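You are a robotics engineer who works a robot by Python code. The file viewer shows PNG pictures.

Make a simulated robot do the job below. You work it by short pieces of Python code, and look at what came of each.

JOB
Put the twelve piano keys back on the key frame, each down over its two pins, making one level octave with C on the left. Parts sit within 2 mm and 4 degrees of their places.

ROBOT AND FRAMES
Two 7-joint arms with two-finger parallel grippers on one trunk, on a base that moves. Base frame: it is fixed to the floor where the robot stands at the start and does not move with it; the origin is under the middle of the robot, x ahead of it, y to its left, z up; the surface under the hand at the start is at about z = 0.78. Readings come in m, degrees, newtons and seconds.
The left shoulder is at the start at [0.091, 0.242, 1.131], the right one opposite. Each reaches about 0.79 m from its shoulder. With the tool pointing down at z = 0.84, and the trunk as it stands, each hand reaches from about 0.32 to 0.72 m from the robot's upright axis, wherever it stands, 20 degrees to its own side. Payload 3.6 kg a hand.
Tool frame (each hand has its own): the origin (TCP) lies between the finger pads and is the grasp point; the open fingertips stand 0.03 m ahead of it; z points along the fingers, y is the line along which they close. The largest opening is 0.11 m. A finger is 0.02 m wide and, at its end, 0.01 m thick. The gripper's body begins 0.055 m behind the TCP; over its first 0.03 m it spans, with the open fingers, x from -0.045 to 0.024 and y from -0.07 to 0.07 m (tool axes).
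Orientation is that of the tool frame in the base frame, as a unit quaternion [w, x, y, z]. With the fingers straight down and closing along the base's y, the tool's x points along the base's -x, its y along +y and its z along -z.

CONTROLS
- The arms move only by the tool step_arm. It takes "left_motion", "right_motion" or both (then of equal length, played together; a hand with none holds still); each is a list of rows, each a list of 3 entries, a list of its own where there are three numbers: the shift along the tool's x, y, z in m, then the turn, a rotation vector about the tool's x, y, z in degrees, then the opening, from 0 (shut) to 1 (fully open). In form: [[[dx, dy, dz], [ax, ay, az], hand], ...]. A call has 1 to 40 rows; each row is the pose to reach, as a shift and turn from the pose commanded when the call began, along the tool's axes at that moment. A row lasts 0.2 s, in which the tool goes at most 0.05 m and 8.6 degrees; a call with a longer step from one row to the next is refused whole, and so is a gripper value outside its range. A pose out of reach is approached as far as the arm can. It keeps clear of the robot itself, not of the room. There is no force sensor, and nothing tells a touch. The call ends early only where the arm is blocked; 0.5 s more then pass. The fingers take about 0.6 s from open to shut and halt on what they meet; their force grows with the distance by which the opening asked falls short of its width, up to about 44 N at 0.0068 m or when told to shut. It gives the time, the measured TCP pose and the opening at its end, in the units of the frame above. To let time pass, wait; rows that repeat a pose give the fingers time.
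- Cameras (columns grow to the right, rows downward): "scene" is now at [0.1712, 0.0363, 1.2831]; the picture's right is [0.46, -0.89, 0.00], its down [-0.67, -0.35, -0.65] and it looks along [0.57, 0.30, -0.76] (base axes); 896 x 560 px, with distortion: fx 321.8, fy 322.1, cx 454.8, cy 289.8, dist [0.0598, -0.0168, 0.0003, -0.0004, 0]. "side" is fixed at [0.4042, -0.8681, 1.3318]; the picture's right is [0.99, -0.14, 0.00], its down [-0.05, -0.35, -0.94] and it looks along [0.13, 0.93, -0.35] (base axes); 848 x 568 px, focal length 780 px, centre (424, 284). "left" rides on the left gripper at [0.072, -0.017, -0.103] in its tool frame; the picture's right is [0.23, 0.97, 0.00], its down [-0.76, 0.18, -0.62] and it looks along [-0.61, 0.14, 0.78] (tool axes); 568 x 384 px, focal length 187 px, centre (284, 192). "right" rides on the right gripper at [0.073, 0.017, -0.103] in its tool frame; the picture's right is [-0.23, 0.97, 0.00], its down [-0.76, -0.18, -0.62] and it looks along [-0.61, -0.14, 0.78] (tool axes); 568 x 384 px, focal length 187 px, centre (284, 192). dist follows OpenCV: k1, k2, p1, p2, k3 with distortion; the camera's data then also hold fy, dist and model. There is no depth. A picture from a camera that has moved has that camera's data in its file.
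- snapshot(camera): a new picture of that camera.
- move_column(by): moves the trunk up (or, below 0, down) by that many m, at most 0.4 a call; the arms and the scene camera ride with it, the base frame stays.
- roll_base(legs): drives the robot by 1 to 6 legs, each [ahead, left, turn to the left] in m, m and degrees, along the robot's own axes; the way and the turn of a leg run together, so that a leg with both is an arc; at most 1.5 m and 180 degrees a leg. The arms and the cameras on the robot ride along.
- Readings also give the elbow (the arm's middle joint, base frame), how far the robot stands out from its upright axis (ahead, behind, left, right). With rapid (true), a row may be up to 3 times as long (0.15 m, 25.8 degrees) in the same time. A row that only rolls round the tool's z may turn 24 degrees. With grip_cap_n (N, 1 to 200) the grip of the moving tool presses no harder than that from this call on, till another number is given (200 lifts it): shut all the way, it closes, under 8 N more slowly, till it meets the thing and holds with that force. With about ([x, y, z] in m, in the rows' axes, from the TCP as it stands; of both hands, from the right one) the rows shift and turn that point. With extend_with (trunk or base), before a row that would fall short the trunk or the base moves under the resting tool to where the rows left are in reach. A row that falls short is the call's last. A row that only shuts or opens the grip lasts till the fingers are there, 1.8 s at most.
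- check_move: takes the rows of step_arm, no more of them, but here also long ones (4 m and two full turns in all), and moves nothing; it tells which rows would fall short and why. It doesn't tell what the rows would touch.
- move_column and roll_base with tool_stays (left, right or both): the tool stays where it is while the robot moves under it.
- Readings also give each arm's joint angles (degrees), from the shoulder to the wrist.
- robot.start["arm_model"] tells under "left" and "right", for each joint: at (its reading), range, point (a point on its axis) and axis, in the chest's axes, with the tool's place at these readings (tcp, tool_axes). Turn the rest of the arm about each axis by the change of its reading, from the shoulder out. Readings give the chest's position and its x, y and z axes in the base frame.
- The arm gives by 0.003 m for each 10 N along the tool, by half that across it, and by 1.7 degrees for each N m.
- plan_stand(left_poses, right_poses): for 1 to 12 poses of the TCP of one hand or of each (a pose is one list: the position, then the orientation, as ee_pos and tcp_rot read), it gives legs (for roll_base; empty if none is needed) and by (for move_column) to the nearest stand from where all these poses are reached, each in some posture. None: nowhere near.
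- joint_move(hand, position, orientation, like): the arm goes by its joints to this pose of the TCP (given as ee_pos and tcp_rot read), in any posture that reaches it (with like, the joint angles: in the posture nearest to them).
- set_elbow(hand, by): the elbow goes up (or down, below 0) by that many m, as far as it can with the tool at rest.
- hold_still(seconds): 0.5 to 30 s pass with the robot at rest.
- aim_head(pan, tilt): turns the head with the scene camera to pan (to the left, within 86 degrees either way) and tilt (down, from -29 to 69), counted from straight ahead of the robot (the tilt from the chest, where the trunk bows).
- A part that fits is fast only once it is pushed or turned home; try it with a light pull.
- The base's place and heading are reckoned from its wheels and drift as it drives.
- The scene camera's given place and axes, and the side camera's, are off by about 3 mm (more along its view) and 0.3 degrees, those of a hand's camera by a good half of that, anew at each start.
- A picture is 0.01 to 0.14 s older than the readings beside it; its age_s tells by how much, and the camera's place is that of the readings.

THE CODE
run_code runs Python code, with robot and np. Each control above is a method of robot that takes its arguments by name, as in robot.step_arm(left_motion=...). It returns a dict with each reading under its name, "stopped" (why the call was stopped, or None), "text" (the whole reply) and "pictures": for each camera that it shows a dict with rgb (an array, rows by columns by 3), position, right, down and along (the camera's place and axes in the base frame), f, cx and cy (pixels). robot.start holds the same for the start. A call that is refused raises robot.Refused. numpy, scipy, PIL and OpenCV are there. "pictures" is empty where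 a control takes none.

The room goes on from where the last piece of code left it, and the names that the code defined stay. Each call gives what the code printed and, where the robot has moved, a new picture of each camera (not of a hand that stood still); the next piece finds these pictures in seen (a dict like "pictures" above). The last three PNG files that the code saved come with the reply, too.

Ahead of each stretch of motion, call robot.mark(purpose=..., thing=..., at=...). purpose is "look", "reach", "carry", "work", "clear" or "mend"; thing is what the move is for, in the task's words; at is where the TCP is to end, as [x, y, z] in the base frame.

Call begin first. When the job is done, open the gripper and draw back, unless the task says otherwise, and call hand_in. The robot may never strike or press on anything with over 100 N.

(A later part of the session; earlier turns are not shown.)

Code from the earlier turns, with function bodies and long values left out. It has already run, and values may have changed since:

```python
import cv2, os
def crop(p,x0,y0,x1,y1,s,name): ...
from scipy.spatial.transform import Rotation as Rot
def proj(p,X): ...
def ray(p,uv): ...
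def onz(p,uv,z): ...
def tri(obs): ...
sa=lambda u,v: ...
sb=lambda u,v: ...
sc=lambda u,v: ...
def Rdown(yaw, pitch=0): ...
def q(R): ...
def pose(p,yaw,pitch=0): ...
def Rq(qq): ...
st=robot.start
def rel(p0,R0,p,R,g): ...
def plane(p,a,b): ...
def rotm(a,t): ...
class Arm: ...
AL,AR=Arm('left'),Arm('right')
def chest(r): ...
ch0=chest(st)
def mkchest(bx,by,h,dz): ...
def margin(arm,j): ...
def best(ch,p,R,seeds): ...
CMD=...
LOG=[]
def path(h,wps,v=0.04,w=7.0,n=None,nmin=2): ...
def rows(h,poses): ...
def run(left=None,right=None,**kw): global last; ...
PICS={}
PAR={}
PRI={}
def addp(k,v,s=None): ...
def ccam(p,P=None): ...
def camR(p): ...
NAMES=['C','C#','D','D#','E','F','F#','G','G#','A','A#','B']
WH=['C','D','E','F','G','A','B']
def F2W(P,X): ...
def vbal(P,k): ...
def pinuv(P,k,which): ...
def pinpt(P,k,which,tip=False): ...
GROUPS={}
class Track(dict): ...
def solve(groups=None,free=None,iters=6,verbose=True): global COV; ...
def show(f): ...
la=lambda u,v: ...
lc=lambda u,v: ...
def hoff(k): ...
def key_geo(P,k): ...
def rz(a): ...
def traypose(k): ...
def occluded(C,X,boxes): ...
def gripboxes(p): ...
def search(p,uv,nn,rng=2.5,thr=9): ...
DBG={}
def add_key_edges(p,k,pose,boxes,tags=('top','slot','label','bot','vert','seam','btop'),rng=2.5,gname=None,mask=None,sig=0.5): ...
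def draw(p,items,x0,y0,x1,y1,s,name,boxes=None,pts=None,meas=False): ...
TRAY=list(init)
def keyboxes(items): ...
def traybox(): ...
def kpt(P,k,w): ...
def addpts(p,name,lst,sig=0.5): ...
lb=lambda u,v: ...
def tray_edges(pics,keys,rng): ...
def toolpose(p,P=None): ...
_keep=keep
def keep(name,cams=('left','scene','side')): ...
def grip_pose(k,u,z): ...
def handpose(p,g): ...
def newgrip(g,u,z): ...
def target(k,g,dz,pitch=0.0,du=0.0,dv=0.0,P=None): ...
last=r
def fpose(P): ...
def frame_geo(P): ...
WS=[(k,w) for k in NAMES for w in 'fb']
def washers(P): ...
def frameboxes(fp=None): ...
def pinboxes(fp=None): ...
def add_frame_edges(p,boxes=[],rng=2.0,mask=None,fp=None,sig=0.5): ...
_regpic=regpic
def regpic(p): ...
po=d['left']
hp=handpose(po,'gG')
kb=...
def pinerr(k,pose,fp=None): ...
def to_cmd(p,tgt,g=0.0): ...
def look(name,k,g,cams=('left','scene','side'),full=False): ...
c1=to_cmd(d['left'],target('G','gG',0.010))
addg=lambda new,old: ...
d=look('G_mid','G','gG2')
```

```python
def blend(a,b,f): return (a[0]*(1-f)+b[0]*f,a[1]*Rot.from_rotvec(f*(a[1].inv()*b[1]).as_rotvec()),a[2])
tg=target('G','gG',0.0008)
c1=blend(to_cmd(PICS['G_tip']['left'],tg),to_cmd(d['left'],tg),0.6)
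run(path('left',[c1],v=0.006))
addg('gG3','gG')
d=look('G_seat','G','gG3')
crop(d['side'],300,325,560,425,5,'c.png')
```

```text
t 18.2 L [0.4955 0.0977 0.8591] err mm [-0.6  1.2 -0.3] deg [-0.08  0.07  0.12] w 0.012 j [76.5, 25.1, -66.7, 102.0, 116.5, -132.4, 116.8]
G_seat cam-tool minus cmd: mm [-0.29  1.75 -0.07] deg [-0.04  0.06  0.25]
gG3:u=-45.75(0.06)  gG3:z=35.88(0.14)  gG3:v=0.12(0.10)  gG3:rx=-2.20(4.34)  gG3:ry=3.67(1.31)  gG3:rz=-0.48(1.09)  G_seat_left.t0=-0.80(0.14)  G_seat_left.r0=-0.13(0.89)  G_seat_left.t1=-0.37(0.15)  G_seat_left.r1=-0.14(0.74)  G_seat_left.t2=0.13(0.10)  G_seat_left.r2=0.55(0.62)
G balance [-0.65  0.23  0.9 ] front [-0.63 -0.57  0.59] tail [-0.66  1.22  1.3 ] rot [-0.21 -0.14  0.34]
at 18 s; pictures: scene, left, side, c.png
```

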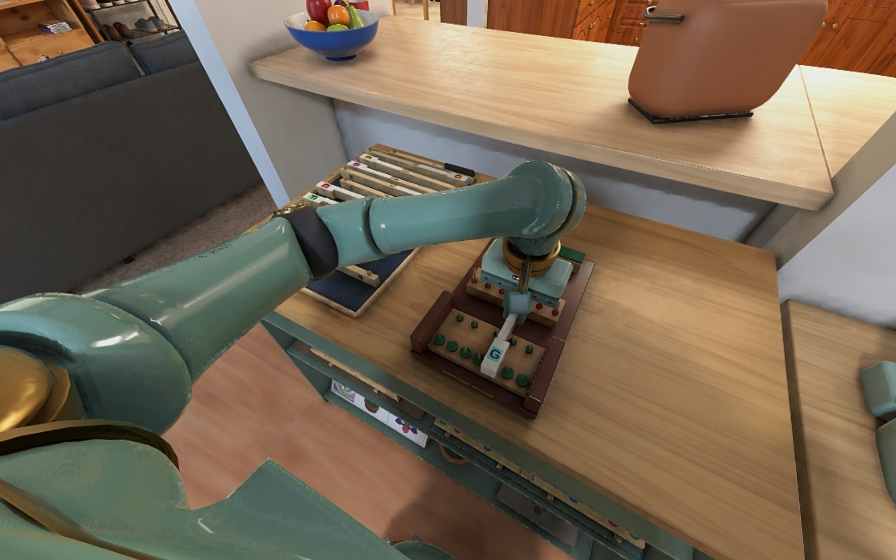

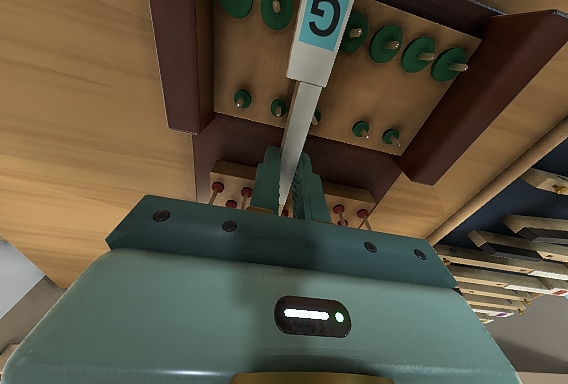

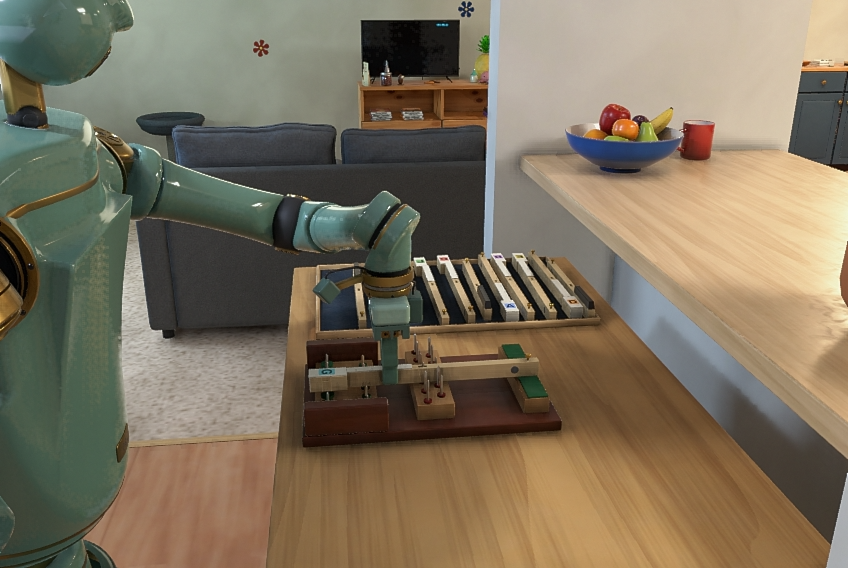

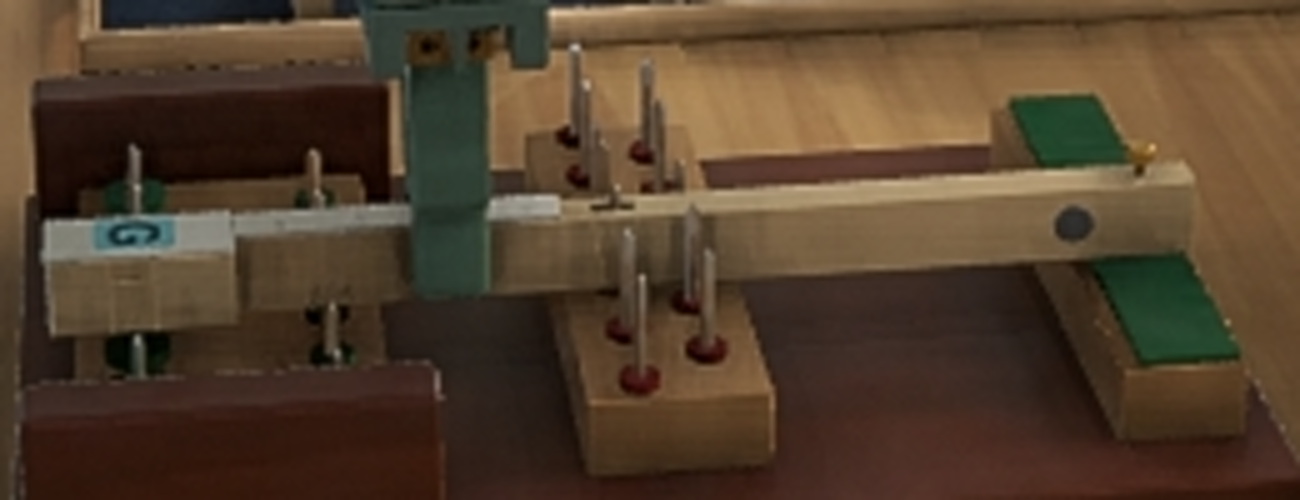

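```python
c1=to_cmd(d['left'],target('G','gG',0.0004))
c1=blend(CMD['left'],c1,0.7)
up=(c1[0]+[0,0,0.075],c1[1],0.2)
robot.mark(purpose='clear',thing='G key',at=list(map(float,up[0])))
run([c1,(c1[0],c1[1],0.17)])
run(path('left',[(c1[0]+[0,0,0.03],c1[1],0.17),up],v=0.03))
d=keep('G_done')
def seatpose(k,fp=None):
    def f(P):
        t,R=(fp or fpose)(P);s=P['slot:'+k] if 0 else k;u,v=pinuv(P,k,'b');n='s'+k+':'
        return t+R@np.array([u+P[n+'u'],v+P[n+'v'],P['zB']+P[n+'z']]),R@cv2.Rodrigues(np.array([P[n+'rx'],P[n+'ry'],P[n+'rz']]))[0]
    return f
def newseat(k):
    n='s'+k+':'
    for s,sg in dict(u=0.001,v=0.001,z=0.002,rx=0.02,ry=0.01,rz=0.006).items(): addp(n+s,0,sg)
newseat('G');sp=seatpose('G')
for rg in(3,2,1.5):
    kb=keyboxes([('G',sp)])
    for c in d: add_frame_edges(d[c],kb,rg);add_key_edges(d[c],'G',sp,kb+frameboxes(),rng=rg)
    solve([n for n in GROUPS if n.startswith('G_done')],free=lambda n:n.startswith('G_done') or n.startswith('sG:'),iters=2,verbose=False)
solve(iters=2,verbose=False);pinerr('G',sp)
show(lambda n:'.' not in n and(':' not in n or n[0]=='s'))
crop(d['side'],300,325,560,425,5,'c.png');draw(d['left'],[('G',sp)],134,0,434,260,4,'a.png',kb,meas=True)
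```

```text
t 19.1 L [0.4977 0.0961 0.859 ] err mm [ 1.1 -0.3 -0.1] deg [-0.18 -0.04  0.  ] w 0.0187 j [76.5, 25.0, -66.6, 101.6, 116.5, -132.5, 116.1]
t 20.2 L [0.4962 0.0963 0.9337] err mm [-0.4 -0.1 -0.4] deg [-0.18 -0.04  0.12] w 0.0226 j [88.8, 25.9, -68.7, 102.8, 131.2, -136.1, 123.0]
G_done cam-tool minus cmd: mm [-2.3  -0.66  0.25] deg [-0.16  0.01  0.01]
G balance [-0.07  0.28  0.66] front [-0.05 -0.34  0.69] tail [-0.07  1.04  0.6 ] rot [0.27 0.02 0.26]
fx=542.64(0.52)  fy=116.92(0.43)  fyaw=-18.02(1.02)  P=23.50(0.04)  Q=13.71(0.02)  uFW=-133.03(0.22)  uFB=-80.02(0.15)  uBB=20.01(0.11)  zF=812.42(1.00)  zB=822.54(1.01)  zFT=828.43(1.23)  zBT=852.29(1.14)  H=21.48(0.07)  tw=1.90(0.04)  wT=12.41(0.05)  wH=22.14(0.05)  uF=-155.88(0.31)  uN=-105.02(0.24)  uW=-15.16(0.20)  uT=165.18(0.38)  sl=12.86(0.31)  sw=4.89(0.18)  bF=-122.82(0.42)  bW=-29.58(0.73)  bT=144.92(0.32)  bH=12.95(0.10)  bw=9.04(0.11)  bS=5.77(0.17)  wB=12.48(0.05)  zT=784.49(1.03)  uL=-131.87(0.27)  lL=22.07(0.11)  wL=18.09(0.05)  uC=150.00(0.52)  bC=130.20(0.40)  cH=6.51(0.27)  rFW=9.54(0.03)  rFB=6.20(0.03)  rB=5.61(0.06)  tF=3.71(0.13)  tB=3.04(0.21)  fr0=-149.80(0.25)  fr1=-65.26(0.14)  br0=-14.61(0.12)  br1=34.59(0.17)  vR=84.49(4.00)  vR2=83.33(0.18)  kr0=133.73(0.31)  kr1=163.69(0.35)  zK=821.38(1.02)  vK=85.93(0.43)  ck0=-158.00(5.00)  ck1=-60.00(5.00)  cv0=84.50(4.00)  cv1=104.00(4.00)  zC=836.00(4.00)  sG:u=-0.07(0.22)  sG:v=0.28(0.23)  sG:z=0.66(0.21)  sG:rx=4.80(8.68)  sG:ry=0.35(1.14)  sG:rz=4.60(1.11)
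at 20 s; pictures: scene, left, side, c.png, a.png
```

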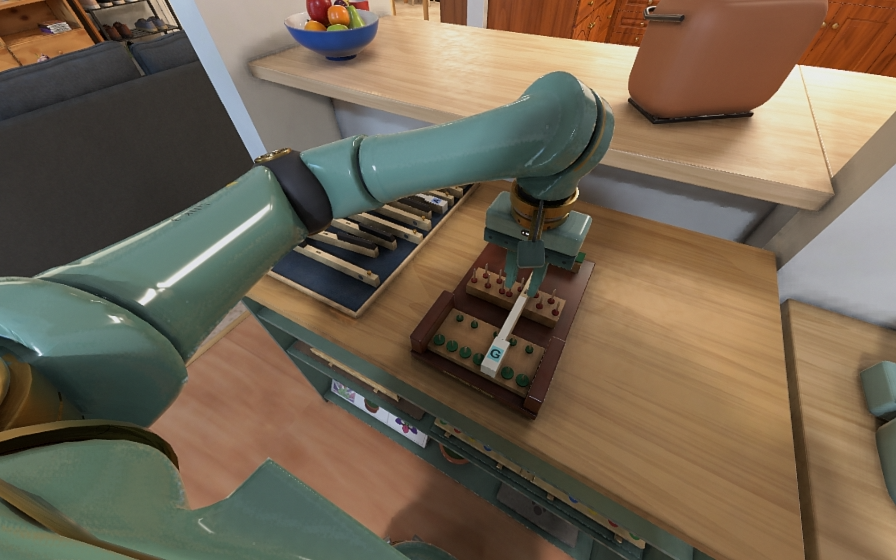

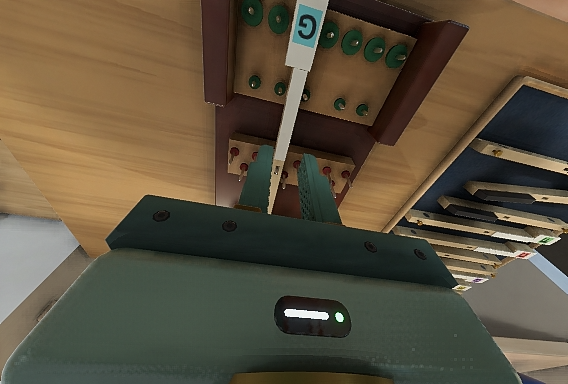

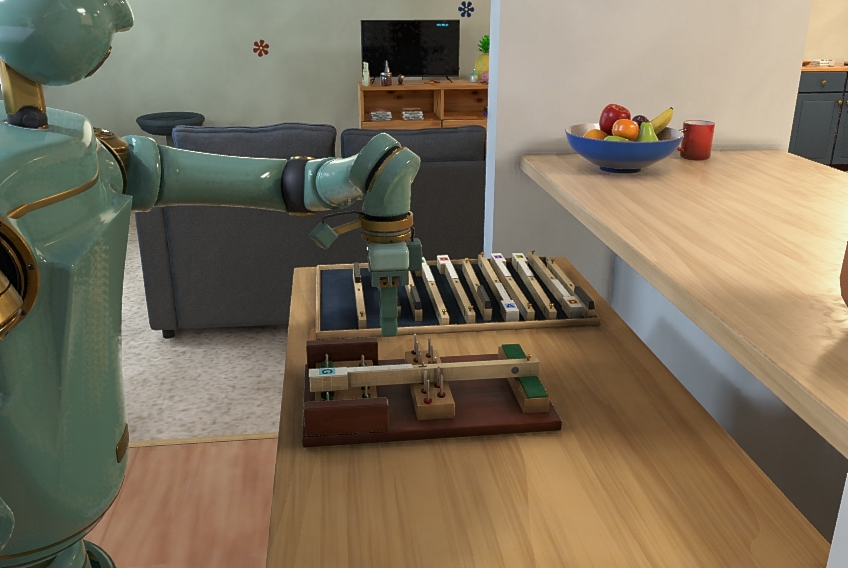

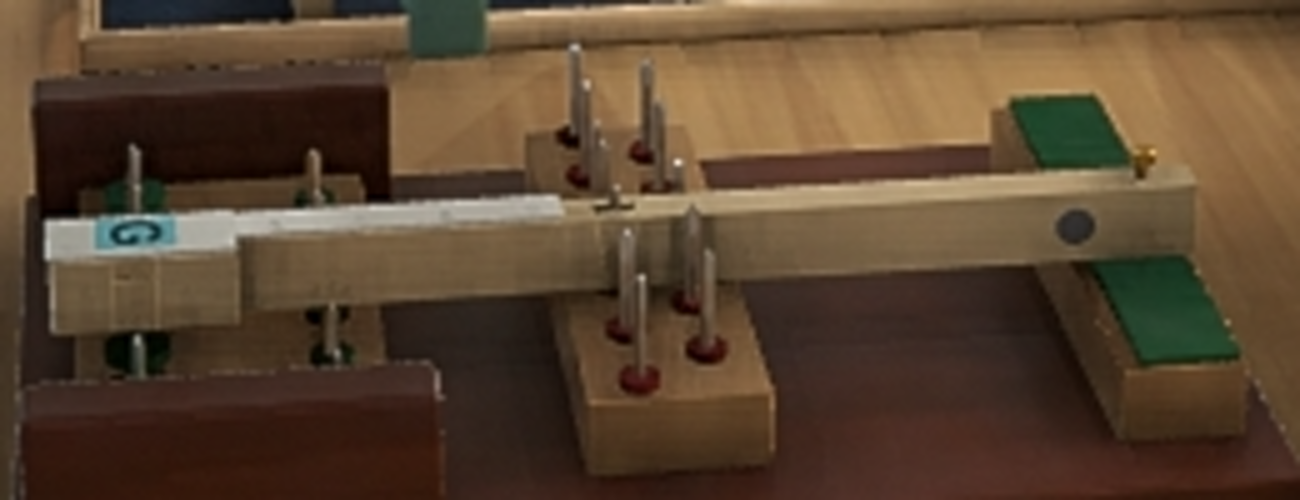

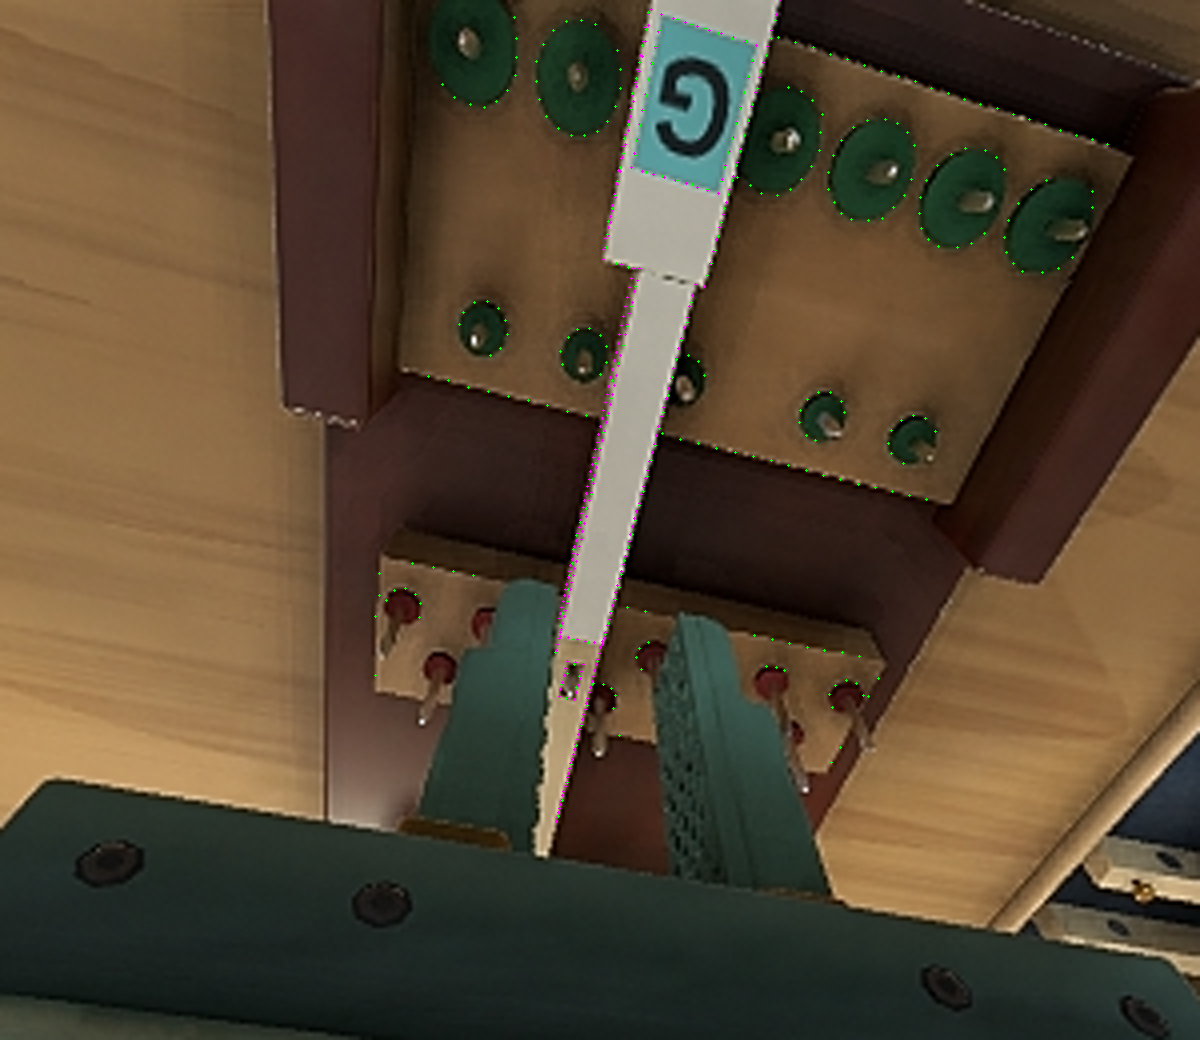

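```python
def mkchest(bx,by,h,z):
    th=np.radians(11.47+(1.1345-z)*62);c=np.array([0.0702+0.385*(1.1345-z),0.003,z]);Rz=rz(np.radians(h))
    return np.array([bx,by,0])+Rz@c,Rz@Rot.from_euler('y',th).as_matrix()
def follow(j,ch,pa,Ra,pb,Rb,n=12):
    js=[]
    for f in np.linspace(0,1,n+1)[1:]:
        j,e=AL.ik(j,ch,pa+(pb-pa)*f,(Ra*Rot.from_rotvec(f*(Ra.inv()*Rb).as_rotvec())).as_matrix(),n=10);js.append(np.r_[j,e*1e3])
    return j,np.array(js)
j,_=follow(np.array(st['left_joint angles']),ch0,np.array(st['left_ee_pos']),Rdown(0),np.array([0.4346,0.5622,0.9]),Rdown(-93.5));print('test',np.round(j),LOG[0]['left_joint angles'])
jn=np.array(last['left_joint angles'])
def cyc(stand,jobs,j):
    ch=mkchest(*stand);t,R,P_,_=AL.fk(j,ch);pa,Ra=t,Rot.from_matrix(R);print(stand,'shoulder',P_[1])
    for k,s in jobs:
        u=-0.045 if k in WH else -0.05
        g,gR=grip_pose(k,u,0.006 if k in WH else 0.025);pl=F2W(PAR,np.array([-0.045,vbal(PAR,s),0.858]))[0];allj=[]
        if k=='b5': g=g+[-0.04,0,0]
        for i,(pb,Rb) in enumerate([(g+[0,0,0.07],gR),(g,gR),(g+[0,0,0.085],gR),(pl+[0,0,0.055],Rdown(-1)),(pl,Rdown(-1)),(pl+[0,0,0.06],Rdown(-1))]):
            j,js=follow(j,ch,pa,Ra,pb,Rb,n=10 if i in(0,3) else 2);pa,Ra=pb,Rb;allj.append(js)
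            if i==1: jp=j;el=AL.fk(j,ch)[2][3]
        a=np.vstack(allj);print('  ',k,'pick',np.round(jp),'elz',round(el[2],2),'place',np.round(j),'j2',np.round([a[:,1].min(),a[:,1].max()]),'j6',round(a[:,5].min()),'j7',np.round([a[:,6].min(),a[:,6].max()]),'err',round(a[:,7].max(),1))
    return j
far=[('A','A'),('B','B'),('b5','A#'),('D','D'),('E','E')];near=[('C','C'),('F','F'),('b4','G#'),('b3','F#'),('b2','D#'),('b1','C#')]
for sF in[(0.075,0.26,-33,1.11),(0.075,0.32,-36,1.11)]:
    j=cyc(sF,far+near,jn)
for sM in[(0.05,0.2,-10,1.11),(0.03,0.25,-15,1.11)]: cyc(sM,near,jn)
for x in(0.75,0.8,0.85,0.9): print(x,robot.plan_stand(left_poses=[pose([x,0.25,0.83],0)])['text'])
```

```text
test [-25. 102.  19.  88. 126. -85. -66.] [-28.1, 101.0, 22.6, 88.2, 124.9, -87.2, -65.5]
(0.075, 0.26, -33, 1.11) shoulder [0.2909 0.4114 1.1058]
   A pick [ 69.  82. -69.  90. 113. -92. 156.] elz 1.08 place [  89.   23.  -73.  108.  129. -132.  162.] j2 [23. 84.] j6 -133 j7 [130. 171.] err 0.0
   B pick [  27.   57.   14.   73.   98. -133.  -32.] elz 0.95 place [  89.   19.  -74.  102.  128. -131.  160.] j2 [18. 74.] j6 -144 j7 [-32. 160.] err 0.1
   b5 pick [  78.   59.  -60.   56.  110. -108.  151.] elz 1.04 place [  88.   21.  -72.  105.  129. -133.  162.] j2 [20. 64.] j6 -133 j7 [151. 168.] err 0.1
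   D pick [  75.   57.  -54.   44.  105. -106.  138.] elz 1.03 place [  84.   40.  -69.  127.  133. -134.  165.] j2 [30. 70.] j6 -134 j7 [138. 166.] err 0.2
   E pick [  47.   50.   12.   55.   81. -133.  -45.] elz 0.96 place [  85.   35.  -70.  122.  132. -134.  165.] j2 [35. 71.] j6 -158 j7 [-45. 165.] err 0.2
   C pick [ 42. 105. -61. 102. 116. -68. -40.] elz 1.16 place [-36. 145.  44. 131. 123. -65. 128.] j2 [ 43. 147.] j6 -137 j7 [-40. 153.] err 6.9
   F pick [  -7.   41.   45.  114.  125. -164.    3.] elz 0.89 place [-58. 147.  69. 119. 125. -87. 140.] j2 [ 41. 147.] j6 -164 j7 [  3. 140.] err 35.4
   b4 pick [-49.  94.  46. 103. 114. -88. 163.] elz 1.11 place [-66. 147.  78. 112. 125. -96. 144.] j2 [ 92. 147.] j6 -110 j7 [141. 172.] err 69.8
   b3 pick [-66.  75.  65. 131. 107. -96. 172.] elz 1.08 place [-63. 147.  74. 117. 125. -92. 143.] j2 [ 74. 147.] j6 -115 j7 [141. 172.] err 84.7
   b2 pick [-66.  65.  65. 139. 105. -99. 172.] elz 1.07 place [-58. 143.  69. 124. 124. -88. 141.] j2 [ 64. 144.] j6 -119 j7 [141. 172.] err 121.2
   b1 pick [ -37.   30.   62.  142.  124. -148.   -3.] elz 0.93 place [-57. 137.  68. 129. 123. -89. 141.] j2 [ 30. 138.] j6 -148 j7 [ -3. 143.] err 68.3
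(0.075, 0.32, -36, 1.11) shoulder [0.2985 0.4599 1.1058]
   A pick [ 71.  81. -71.  93. 112. -93. 164.] elz 1.07 place [  94.   19.  -79.   98.  126. -123.  156.] j2 [19. 83.] j6 -133 j7 [131. 172.] err 11.5
   B pick [ 41.  84. -39.  80. 115. -94. -33.] elz 1.07 place [  93.   14.  -77.   91.  125. -125.  155.] j2 [13. 87.] j6 -133 j7 [-33. 155.] err 0.2
   b5 pick [  83.   60.  -71.   60.  113. -104.  156.] elz 1.05 place [  92.   16.  -76.   95.  125. -127.  156.] j2 [16. 63.] j6 -127 j7 [152. 169.] err 0.2
   D pick [  79.   60.  -66.   51.  111. -102.  145.] elz 1.04 place [  90.   35.  -75.  119.  129. -127.  162.] j2 [25. 69.] j6 -127 j7 [145. 165.] err 0.1
   E pick [  44.   67.  -19.   64.  104. -114.  -36.] elz 1.01 place [  90.   30.  -75.  113.  129. -128.  162.] j2 [30. 77.] j6 -133 j7 [-36. 162.] err 0.1
   C pick [ 49. 104. -65. 108. 112. -71. -28.] elz 1.15 place [  84.   38.  -68.  124.  133. -135.  167.] j2 [ 38. 110.] j6 -138 j7 [-28. 167.] err 0.2
   F pick [ 44. 110. -65. 120. 107. -62. -24.] elz 1.18 place [-66. 147.  77. 111. 126. -95. 145.] j2 [ 45. 147.] j6 -138 j7 [-26. 156.] err 60.4
   b4 pick [-56.  97.  53. 105. 114. -88. 171.] elz 1.11 place [-66. 147.  79. 103. 126. -97. 144.] j2 [ 95. 147.] j6 -107 j7 [141. 172.] err 116.1
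   b3 pick [ -3. 125. -24. 134. 101. -43. 172.] elz 1.26 place [-66. 147.  78. 108. 126. -96. 145.] j2 [115. 147.] j6 -96 j7 [141. 172.] err 79.2
   b2 pick [ -0. 130. -35. 142.  87. -34. 172.] elz 1.28 place [-61. 147.  72. 116. 125. -90. 143.] j2 [124. 147.] j6 -95 j7 [137. 172.] err 101.7
   b1 pick [ -45.   35.   57.  144.  115. -133.    2.] elz 0.97 place [-58. 144.  69. 122. 124. -88. 142.] j2 [ 35. 145.] j6 -133 j7 [  2. 146.] err 83.8
(0.05, 0.2, -10, 1.11) shoulder [0.1896 0.4237 1.1058]
   C pick [  50.   27.    9.   75.   88. -160.  -26.] elz 0.9 place [  91.   25.  -76.  112.  128. -127.  139.] j2 [25. 52.] j6 -164 j7 [-26. 139.] err 0.2
   F pick [  39.   45.   -6.   91.  107. -148.  -15.] elz 0.92 place [  93.   13.  -79.  100.  126. -125.  139.] j2 [13. 58.] j6 -153 j7 [-15. 139.] err 0.1
   b4 pick [  86.   47.  -76.   72.  113. -107.  156.] elz 1.05 place [  93.    5.  -78.   92.  125. -127.  139.] j2 [ 5. 48.] j6 -127 j7 [135. 163.] err 0.0
   b3 pick [ 94.  67. -93. 108. 112. -96. 170.] elz 1.08 place [ 102.   11.  -88.   98.  125. -112.  132.] j2 [11. 69.] j6 -125 j7 [130. 172.] err 17.3
   b2 pick [ 120.   73. -125.  118.  110.  -85.  172.] elz 1.12 place [ 118.   16. -107.  105.  127.  -89.  120.] j2 [16. 76.] j6 -110 j7 [120. 172.] err 38.7
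   b1 pick [ 105.   93. -108.  125.  108.  -92.  -20.] elz 1.1 place [ 117.   22. -105.  110.  126.  -91.  121.] j2 [21. 95.] j6 -113 j7 [-20. 121.] err 0.1
(0.03, 0.25, -15, 1.11) shoulder [0.1885 0.4606 1.1058]
   C pick [  48.   29.    8.   78.   94. -163.  -17.] elz 0.9 place [  91.   23.  -75.  106.  128. -128.  140.] j2 [23. 52.] j6 -164 j7 [-17. 140.] err 0.2
   F pick [  37.   46.   -5.   93.  108. -148.   -9.] elz 0.92 place [  93.   11.  -77.   93.  125. -126.  139.] j2 [10. 58.] j6 -152 j7 [ -9. 139.] err 0.1
   b4 pick [  86.   48.  -75.   72.  113. -107.  160.] elz 1.04 place [  92.    3.  -76.   83.  123. -128.  138.] j2 [ 3. 49.] j6 -128 j7 [133. 168.] err 0.0
   b3 pick [ 110.   66. -113.  109.  113.  -87.  172.] elz 1.11 place [111.   9. -99.  90. 128. -99. 124.] j2 [ 8. 68.] j6 -126 j7 [123. 172.] err 28.0
   b2 pick [ 138.   66. -147.  119.  110.  -72.  172.] elz 1.17 place [ 123.   13. -113.   98.  131.  -83.  116.] j2 [12. 68.] j6 -96 j7 [116. 172.] err 42.1
   b1 pick [ 116.   93. -119.  128.  108.  -93.  -12.] elz 1.09 place [ 122.   18. -113.  103.  129.  -84.  117.] j2 [17. 95.] j6 -114 j7 [-12. 117.] err 0.1
0.75 legs: [[0.075, 0.0, 0.0], [0.0, 0.0, -15.0]]
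by: -0.1
0.8 legs: [[0.075, 0.075, 0.0], [0.0, 0.0, -30.0]]
by: -0.1
0.85 legs: [[0.075, 0.225, 0.0], [0.0, 0.0, -60.0]]
by: -0.1
0.9 legs: [[0.075, 0.225, 0.0], [0.0, 0.0, -60.0]]
by: -0.2
at 20 s; pictures: scene, side
```

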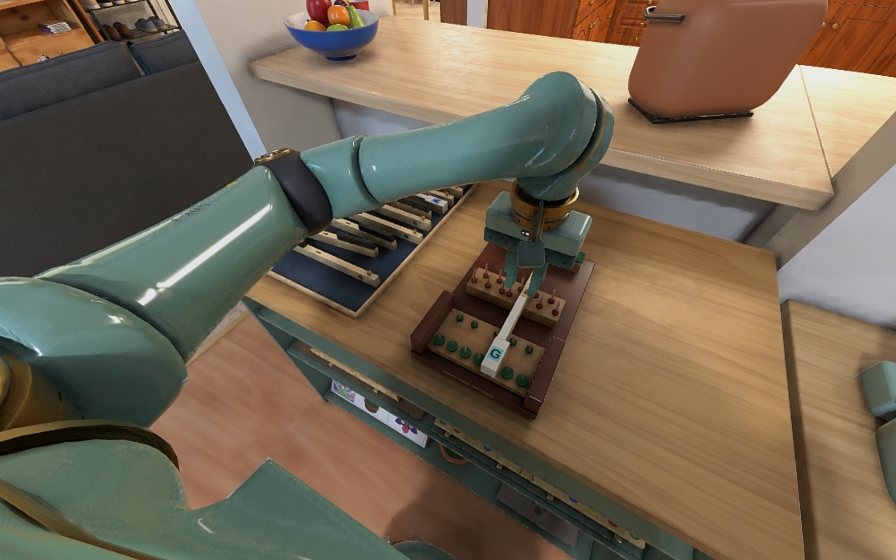

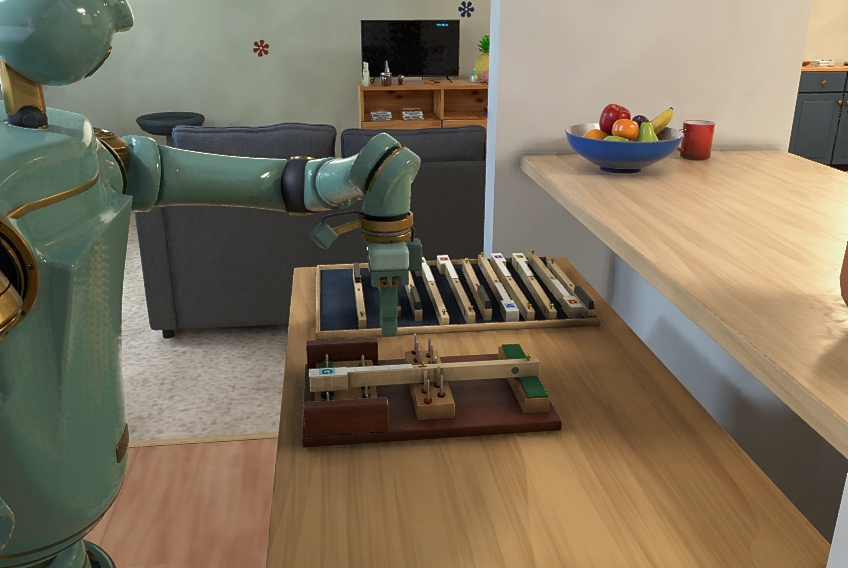

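```python
crop(PICS['start']['right'],150,0,568,130,3,'a.png');crop(PICS['G_grip']['left'],60,100,260,260,5,'b.png');crop(PICS['G_hover']['scene'],280,330,720,560,3,'c.png')
c=ccam(PICS['G_hover']['left'])
for uv in[(192,129),(203,128),(213,133),(214,150)]: print('foot',onz(c,uv,0.05),onz(c,uv,0.15))
c=ccam(PICS['G_hover']['scene'])
for uv in[(330,399),(400,452),(480,503),(560,550)]: print('cab',onz(c,uv,0.0))
c=ccam(PICS['start']['right'])
for uv in[(222,80),(300,62),(400,38),(480,20)]: print('cab r',onz(c,uv,0.0))
n1,d1=plane(ccam(PICS['G_hover']['scene']),(240+50/3,40+97/3),(240+1000/3,40+330/3)); n2,d2=plane(ccam(PICS['start']['side']),(500+66/3,130+79/3),(500+1040/3,130+880/3))
for y in [0.3,0.45,0.7]:
    xz=np.linalg.solve(np.array([[n1[0],n1[2]],[n2[0],n2[2]]]),[d1-n1[1]*y,d2-n2[1]*y]);print('bar top edge',y,xz)
```

```text
foot [0.0083 0.2134 0.05  ] [0.0514 0.2577 0.15  ]
foot [0.0647 0.2282 0.05  ] [0.1019 0.271  0.15  ]
foot [0.1136 0.2099 0.05  ] [0.1457 0.2546 0.15  ]
foot [0.1126 0.112  0.05  ] [0.1448 0.167  0.15  ]
cab [0.3823 0.7271 0.    ]
cab [0.3508 0.3673 0.    ]
cab [0.3486 0.0468 0.    ]
cab [ 0.3582 -0.2162  0.    ]
cab r [ 0.349  -0.3165  0.    ]
cab r [0.3656 0.0953 0.    ]
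cab r [0.381  0.5667 0.    ]
cab r [0.3964 0.9055 0.    ]
bar top edge 0.3 [0.9544 0.9099]
bar top edge 0.45 [0.9575 0.9097]
bar top edge 0.7 [0.9627 0.9093]
at 20 s; pictures: a.png, b.png, c.png
```

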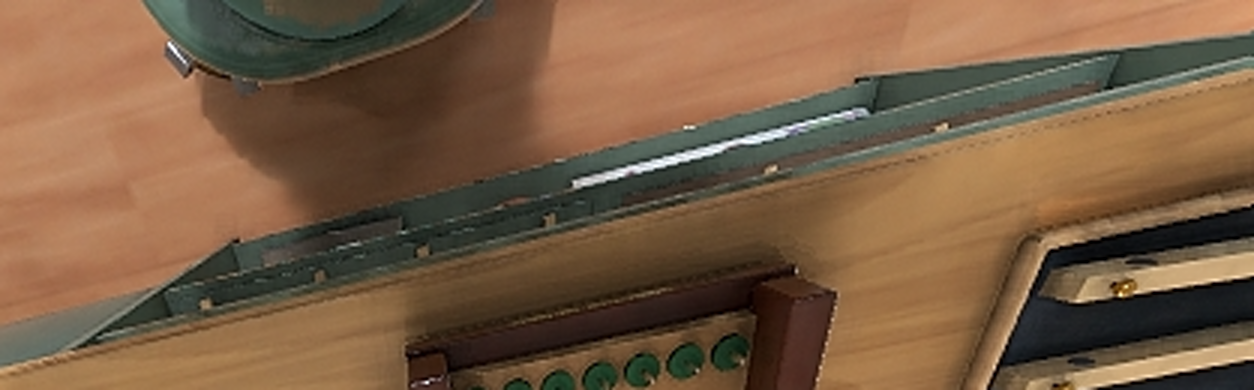

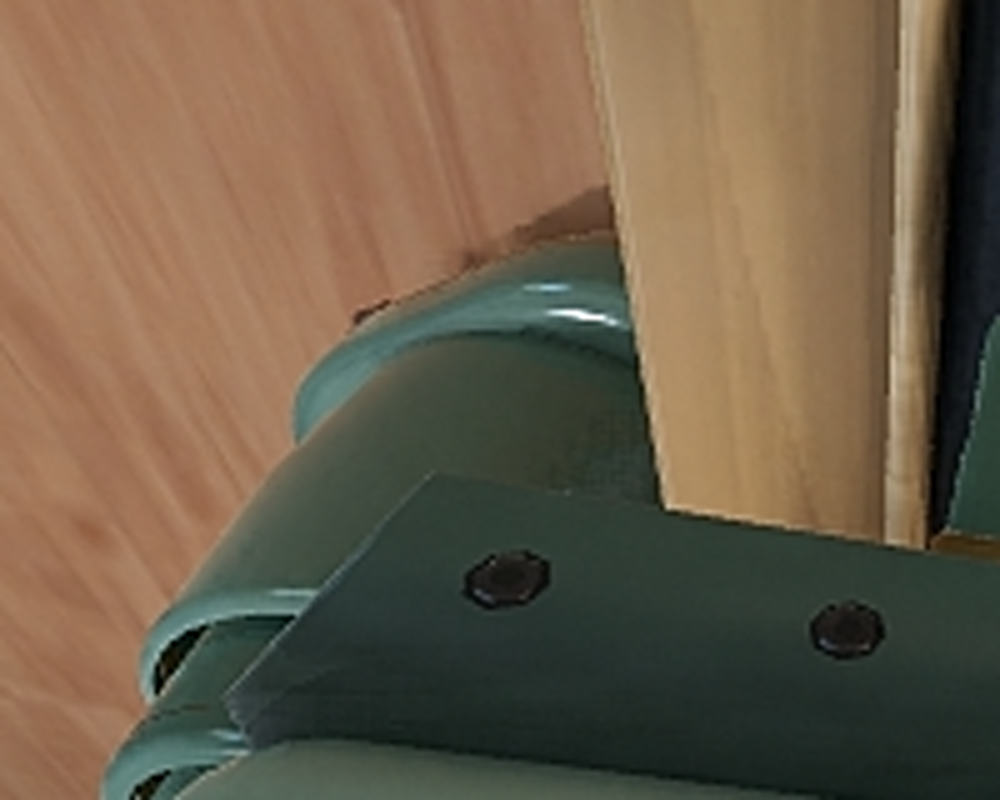

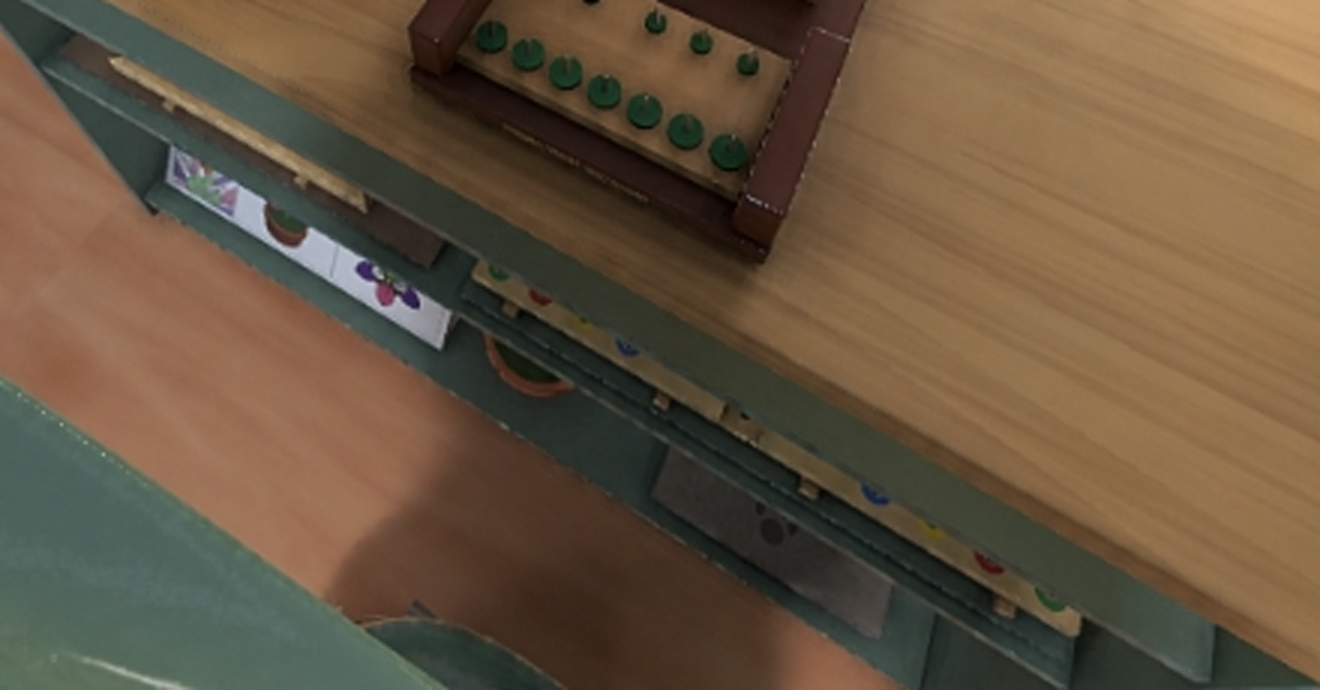

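```python
PH=0
def odo(P,ph):
    if not ph: return np.zeros(3),np.eye(3)
    return np.array([P[f'odo{ph}.x'],P[f'odo{ph}.y'],P[f'odo{ph}.z']]),rz(P[f'odo{ph}.a'])
_ccam0=ccam;_toolpose0=toolpose
def ccam(p,P=None):
    P=P or PAR;o=_ccam0(p,P)
    if p.get('ph') and p['cam']!='side':
        t,R=odo(P,p['ph']);M=o['Rm']@R.T;o.update(position=R@o['position']+t,right=M[0],down=M[1],along=M[2],Rm=M)
    return o
def toolpose(p,P=None):
    P=P or PAR;a,B=_toolpose0(p,P);t,R=odo(P,p.get('ph'));return R@a+t,R@B
def w2o(pos,R,g=0.0):
    t,M=odo(PAR,PH);return (M.T@(np.array(pos)-t),Rot.from_matrix(M.T)*R,g)
def to_cmd(p,tgt,g=0.0):
    t,R=_toolpose0(p,PAR);cp,cR,_=p['cmd'];a,B,_=w2o(*tgt)
    return (cp+a-t,B*Rot.from_matrix(R).inv()*cR,g)
def keep(name,cams=('left','scene','side')):
    d=_keep(name,cams);t,M=odo(PAR,PH)
    for c,p in d.items():
        p['name']=name+'_'+c;p['cmd']=CMD['left'];p['ph']=PH;regpic(p);p['tp']=M@p['tp']+t;p['tR']=Rot.from_matrix(M)*p['tR']
    return d
def after_base(r,r0):
    global PH,last
    PH+=1;last=r
    for s,sg in dict(x=0.02,y=0.02,z=0.001,a=0.02).items(): addp(f'odo{PH}.{s}',PAR.get(f'odo{PH-1}.{s}',0),sg)
    a,b=r0['robot x, y, heading'],r['robot x, y, heading'];M=rz(np.radians(b[2]-a[2]))
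    for h in CMD:
        p_,R_,g_=CMD[h];CMD[h]=(M@(p_-[a[0],a[1],0])+[b[0],b[1],0],Rot.from_matrix(M)*R_,g_);print(h,CMD[h][0],r[h+'_ee_pos'],(Rq(r[h+'_tcp_rot'])*CMD[h][1].inv()).as_rotvec(degrees=True))
r0=last
robot.mark(purpose='reach',thing='far piano keys in the tray',at=[0.526,0.057,0.934])
r=robot.roll_base(legs=[[-0.018,0.273,-35.0]]);print(r['text']);after_base(r,r0);d=keep('far')
```

```text
time_s: 22.3
left_ee_pos: [0.5265, 0.0714, 0.9335]
left_tcp_rot: [0.002, 0.304, 0.953, -0.001]
left_width: 0.0226
left_joint angles: [88.6, 26.0, -68.7, 102.9, 131.2, -136.2, 123.0]
left_elbow: [0.5824, 0.3454, 1.0414]
right_ee_pos: [-0.0644, -0.2756, 0.8974]
right_tcp_rot: [0.0, 0.636, 0.772, 0.0]
right_width: 0.1099
right_joint angles: [127.7, 134.6, -102.7, 132.4, 129.7, -133.2, 92.3]
right_elbow: [-0.2724, -0.0891, 1.0168]
trunk travel left (down, up): [-0.223, 0.54]
robot x, y, heading: [0.064, 0.27, -34.2]
stands out: [0.554, 0.287, 0.421, 0.58]
chest position: [0.1296, 0.2221, 1.1106]
chest axes: [[0.806, -0.5473, -0.2254], [0.5619, 0.8272, 0.0006], [0.1861, -0.1271, 0.9743]]
head pan, tilt: [27.7, 49.5]
left [0.5279 0.0722 0.9341] [0.5265, 0.0714, 0.9335] [-0.057   0.1006  0.1639]
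right [-0.0651 -0.2689  0.9   ] [-0.0644, -0.2756, 0.8974] [0.     0.     0.4343]
at 22 s; pictures: scene, right, left, side
```

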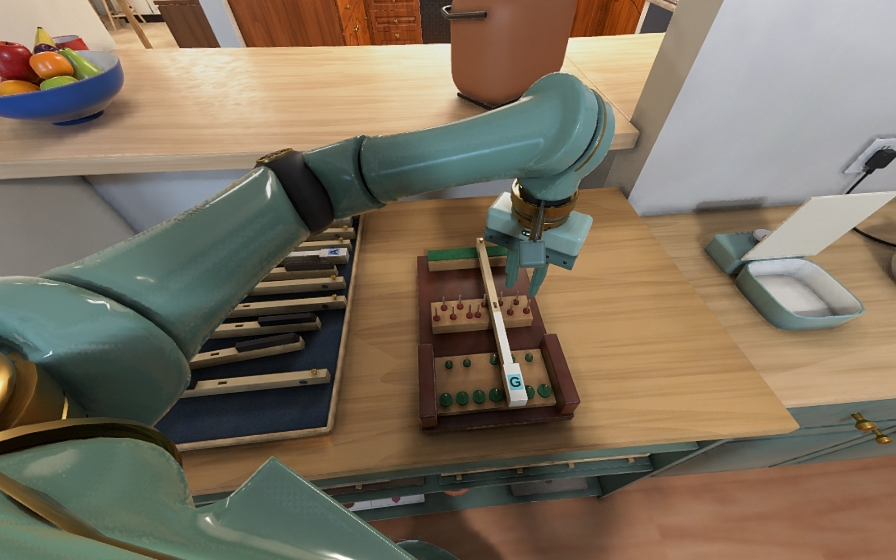

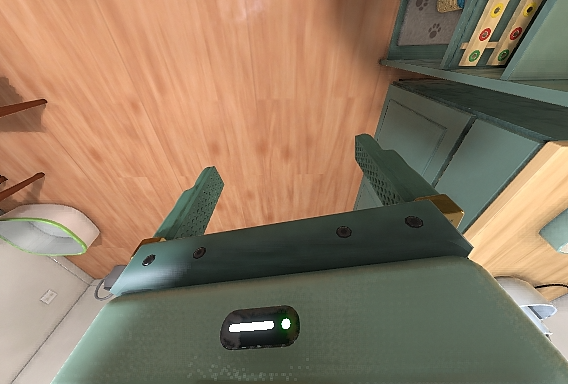

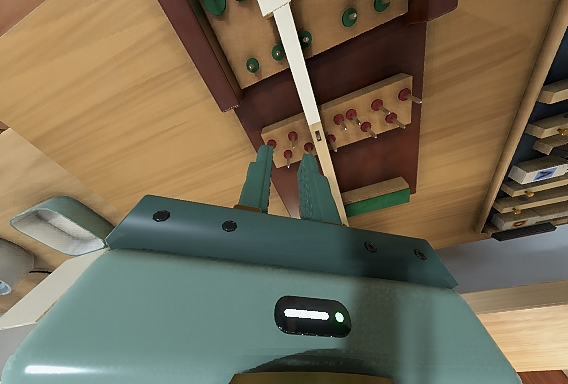

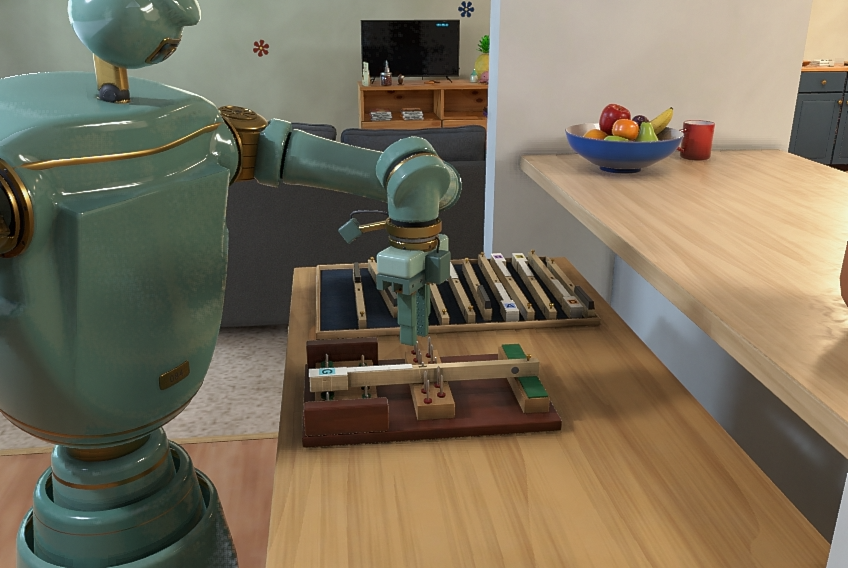

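```python
pts=[pinpt(PAR,*w) for w in WS]
draw(d['left'],[('G',sp)],180,0,460,240,4,'a.png',pts=pts);draw(d['scene'],[('G',sp)],400,230,600,440,5,'b.png',pts=pts)
```

```text
at 22 s; pictures: a.png, b.png
```

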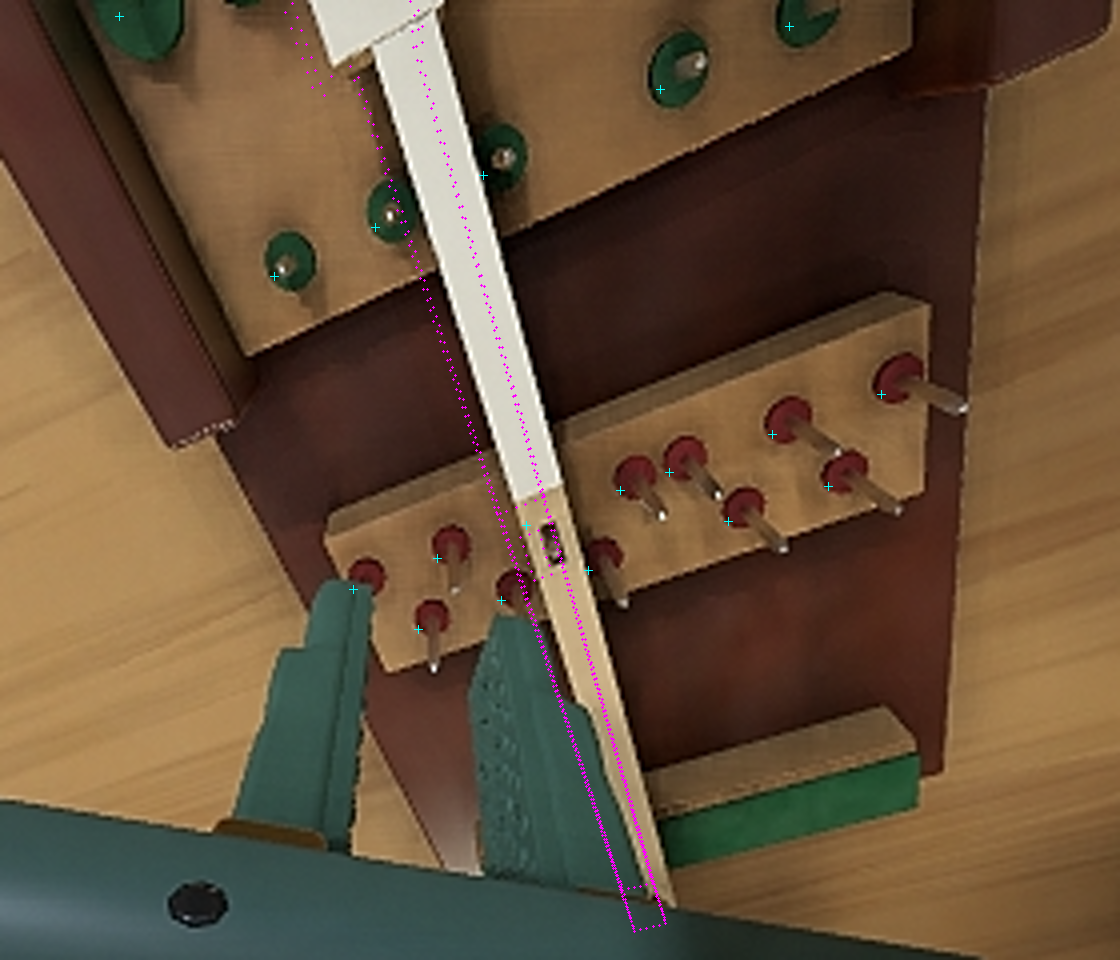

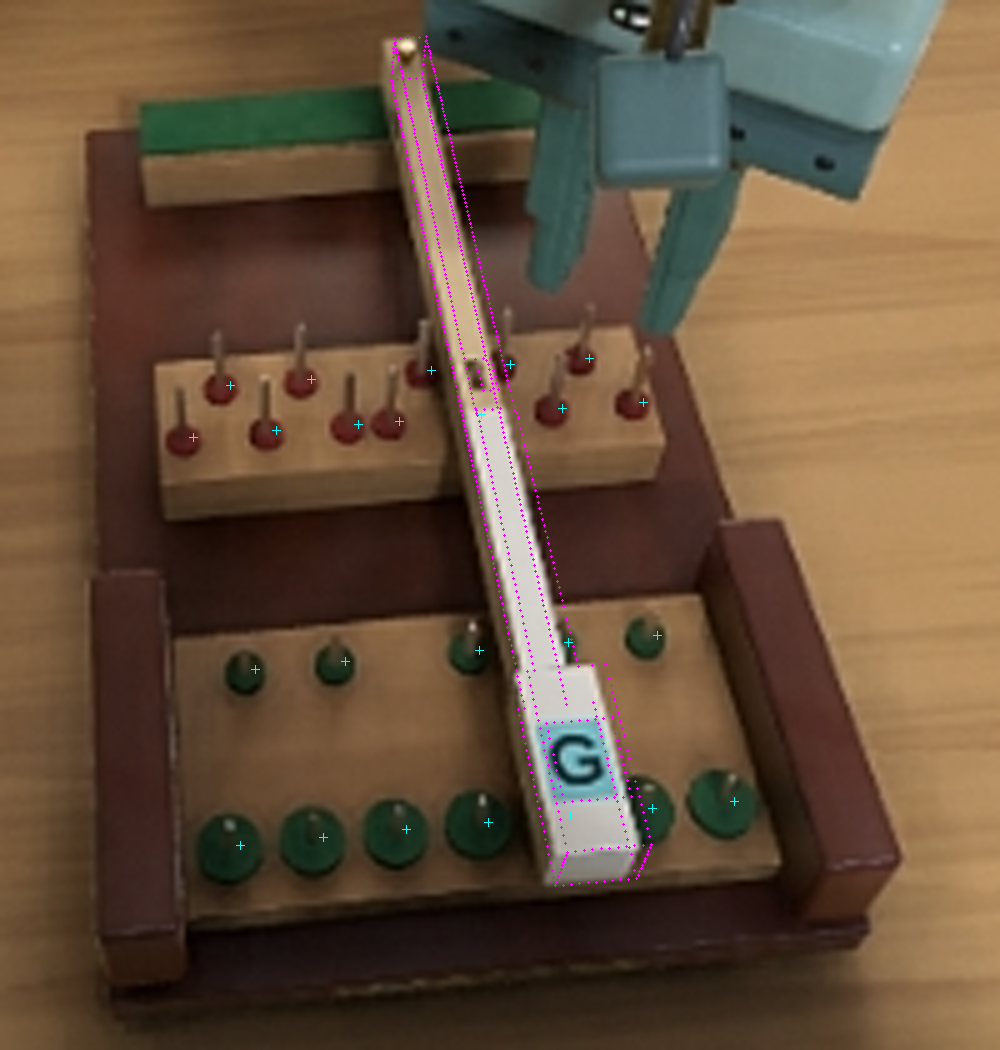

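```python
pf=d['left'];ps=d['scene']
it1=[(k,'b',0) for k in('C','D','E','F','A','A#','D#')]+[(k,'f',0) for k in('A#','G#','D#')];uv1=np.array([(180+a/4,b/4) for a,b in[(898,378),(788,419),(685,458),(635,476),(451,545),(432,618),(744,508),(291,262),(392,211),(679,69)]])
GROUPS['tmp']=lambda P:(proj(ccam(pf,P),[pinpt(P,*i) for i in it1])-uv1).ravel()
solve(['tmp'],free=lambda n:n.startswith('odo1'),verbose=False);GROUPS.pop('tmp')
TRAY.remove('G');PLACED={'G':seatpose('G')}
def trayitems(): return [(k,traypose(k)) for k in TRAY]
for rg in(3,2,1.5):
    kb=keyboxes(PLACED.items())
    for c in('left','scene'): add_frame_edges(d[c],kb,rg);add_key_edges(d[c],'G',sp,kb+frameboxes(),rng=rg)
    tb=keyboxes(trayitems())+traybox()
    for k in TRAY:
        add_key_edges(ps,k,traypose(k),tb,rng=rg,mask=lambda uv:(uv[:,1]>240+(312-uv[:,0])*1.05)&(uv[:,1]>225)&(uv[:,0]>192));add_key_edges(pf,k,traypose(k),tb,rng=rg)
    solve([n for n in GROUPS if n.startswith('far_')],free=lambda n:n.startswith('far_') or n.startswith('odo1'),iters=2,verbose=False)
solve(iters=2,verbose=False)
show(lambda n:n.split('.')[0] in('scene','side','left','odo1','far_left','far_scene'));show(lambda n:n in('fx','fy','fyaw','zB','zT','zBT','zFT') or n.split(':')[0] in TRAY)
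crop(pf,430,220,568,384,6,'a.png');crop(ps,0,100,660,200,2,'b.png')
```

```text
scene.t0=-1.90(0.77)  scene.r0=6.76(0.83)  scene.t1=-1.82(0.88)  scene.r1=7.40(1.00)  scene.t2=0.14(1.20)  scene.r2=-0.94(0.96)  side.t0=1.48(1.35)  side.r0=1.12(0.49)  side.t1=-1.50(1.07)  side.r1=-1.82(0.96)  side.t2=-0.51(1.86)  side.r2=0.21(0.64)  left.t0=-1.28(0.25)  left.r0=1.09(0.62)  left.t1=-0.29(0.72)  left.r1=-0.38(0.76)  left.t2=-0.78(0.88)  left.r2=-0.44(0.82)  scene.bloom=129.88(12.63)  side.bloom=256.75(15.40)  left.bloom=141.70(15.48)  odo1.x=0.30(0.82)  odo1.y=-2.89(0.95)  odo1.z=0.36(0.63)  odo1.a=-2.76(0.90)  far_left.t0=-0.21(0.78)  far_left.r0=-0.06(0.82)  far_left.t1=0.76(0.73)  far_left.r1=0.54(0.77)  far_left.t2=0.14(0.70)  far_left.r2=0.03(0.77)  far_scene.t0=-0.38(0.78)  far_scene.r0=0.22(0.79)  far_scene.t1=0.46(0.75)  far_scene.r1=0.49(0.86)  far_scene.t2=-0.39(0.73)  far_scene.r2=0.06(0.79)
fx=542.56(0.52)  fy=116.92(0.42)  fyaw=-18.00(1.00)  zB=822.50(1.00)  zFT=828.41(1.22)  zBT=852.28(1.13)  zT=784.44(1.02)  b1:x=478.48(0.46)  b1:y=509.57(0.60)  b1:a=-1589.99(1.17)  b2:x=528.89(0.47)  b2:y=537.10(0.60)  b2:a=1668.05(1.12)  b3:x=579.01(0.47)  b3:y=517.42(0.58)  b3:a=1554.25(1.22)  F:x=620.14(0.48)  F:y=518.61(0.57)  F:a=-1583.21(1.15)  C:x=668.60(0.51)  C:y=526.04(0.58)  C:a=-1588.56(1.23)  b4:x=704.03(0.53)  b4:y=503.03(0.61)  b4:a=1529.85(1.54)  A:x=745.38(0.56)  A:y=517.84(0.60)  A:a=1535.95(1.45)  B:x=774.29(0.59)  B:y=524.28(0.66)  B:a=-1587.45(1.57)  E:x=817.60(0.64)  E:y=519.05(0.69)  E:a=-1616.32(1.66)  D:x=858.07(0.69)  D:y=520.35(0.68)  D:a=1553.61(1.77)  b5:x=882.44(0.71)  b5:y=475.92(0.82)  b5:a=1553.68(2.41)
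at 22 s; pictures: a.png, b.png
```

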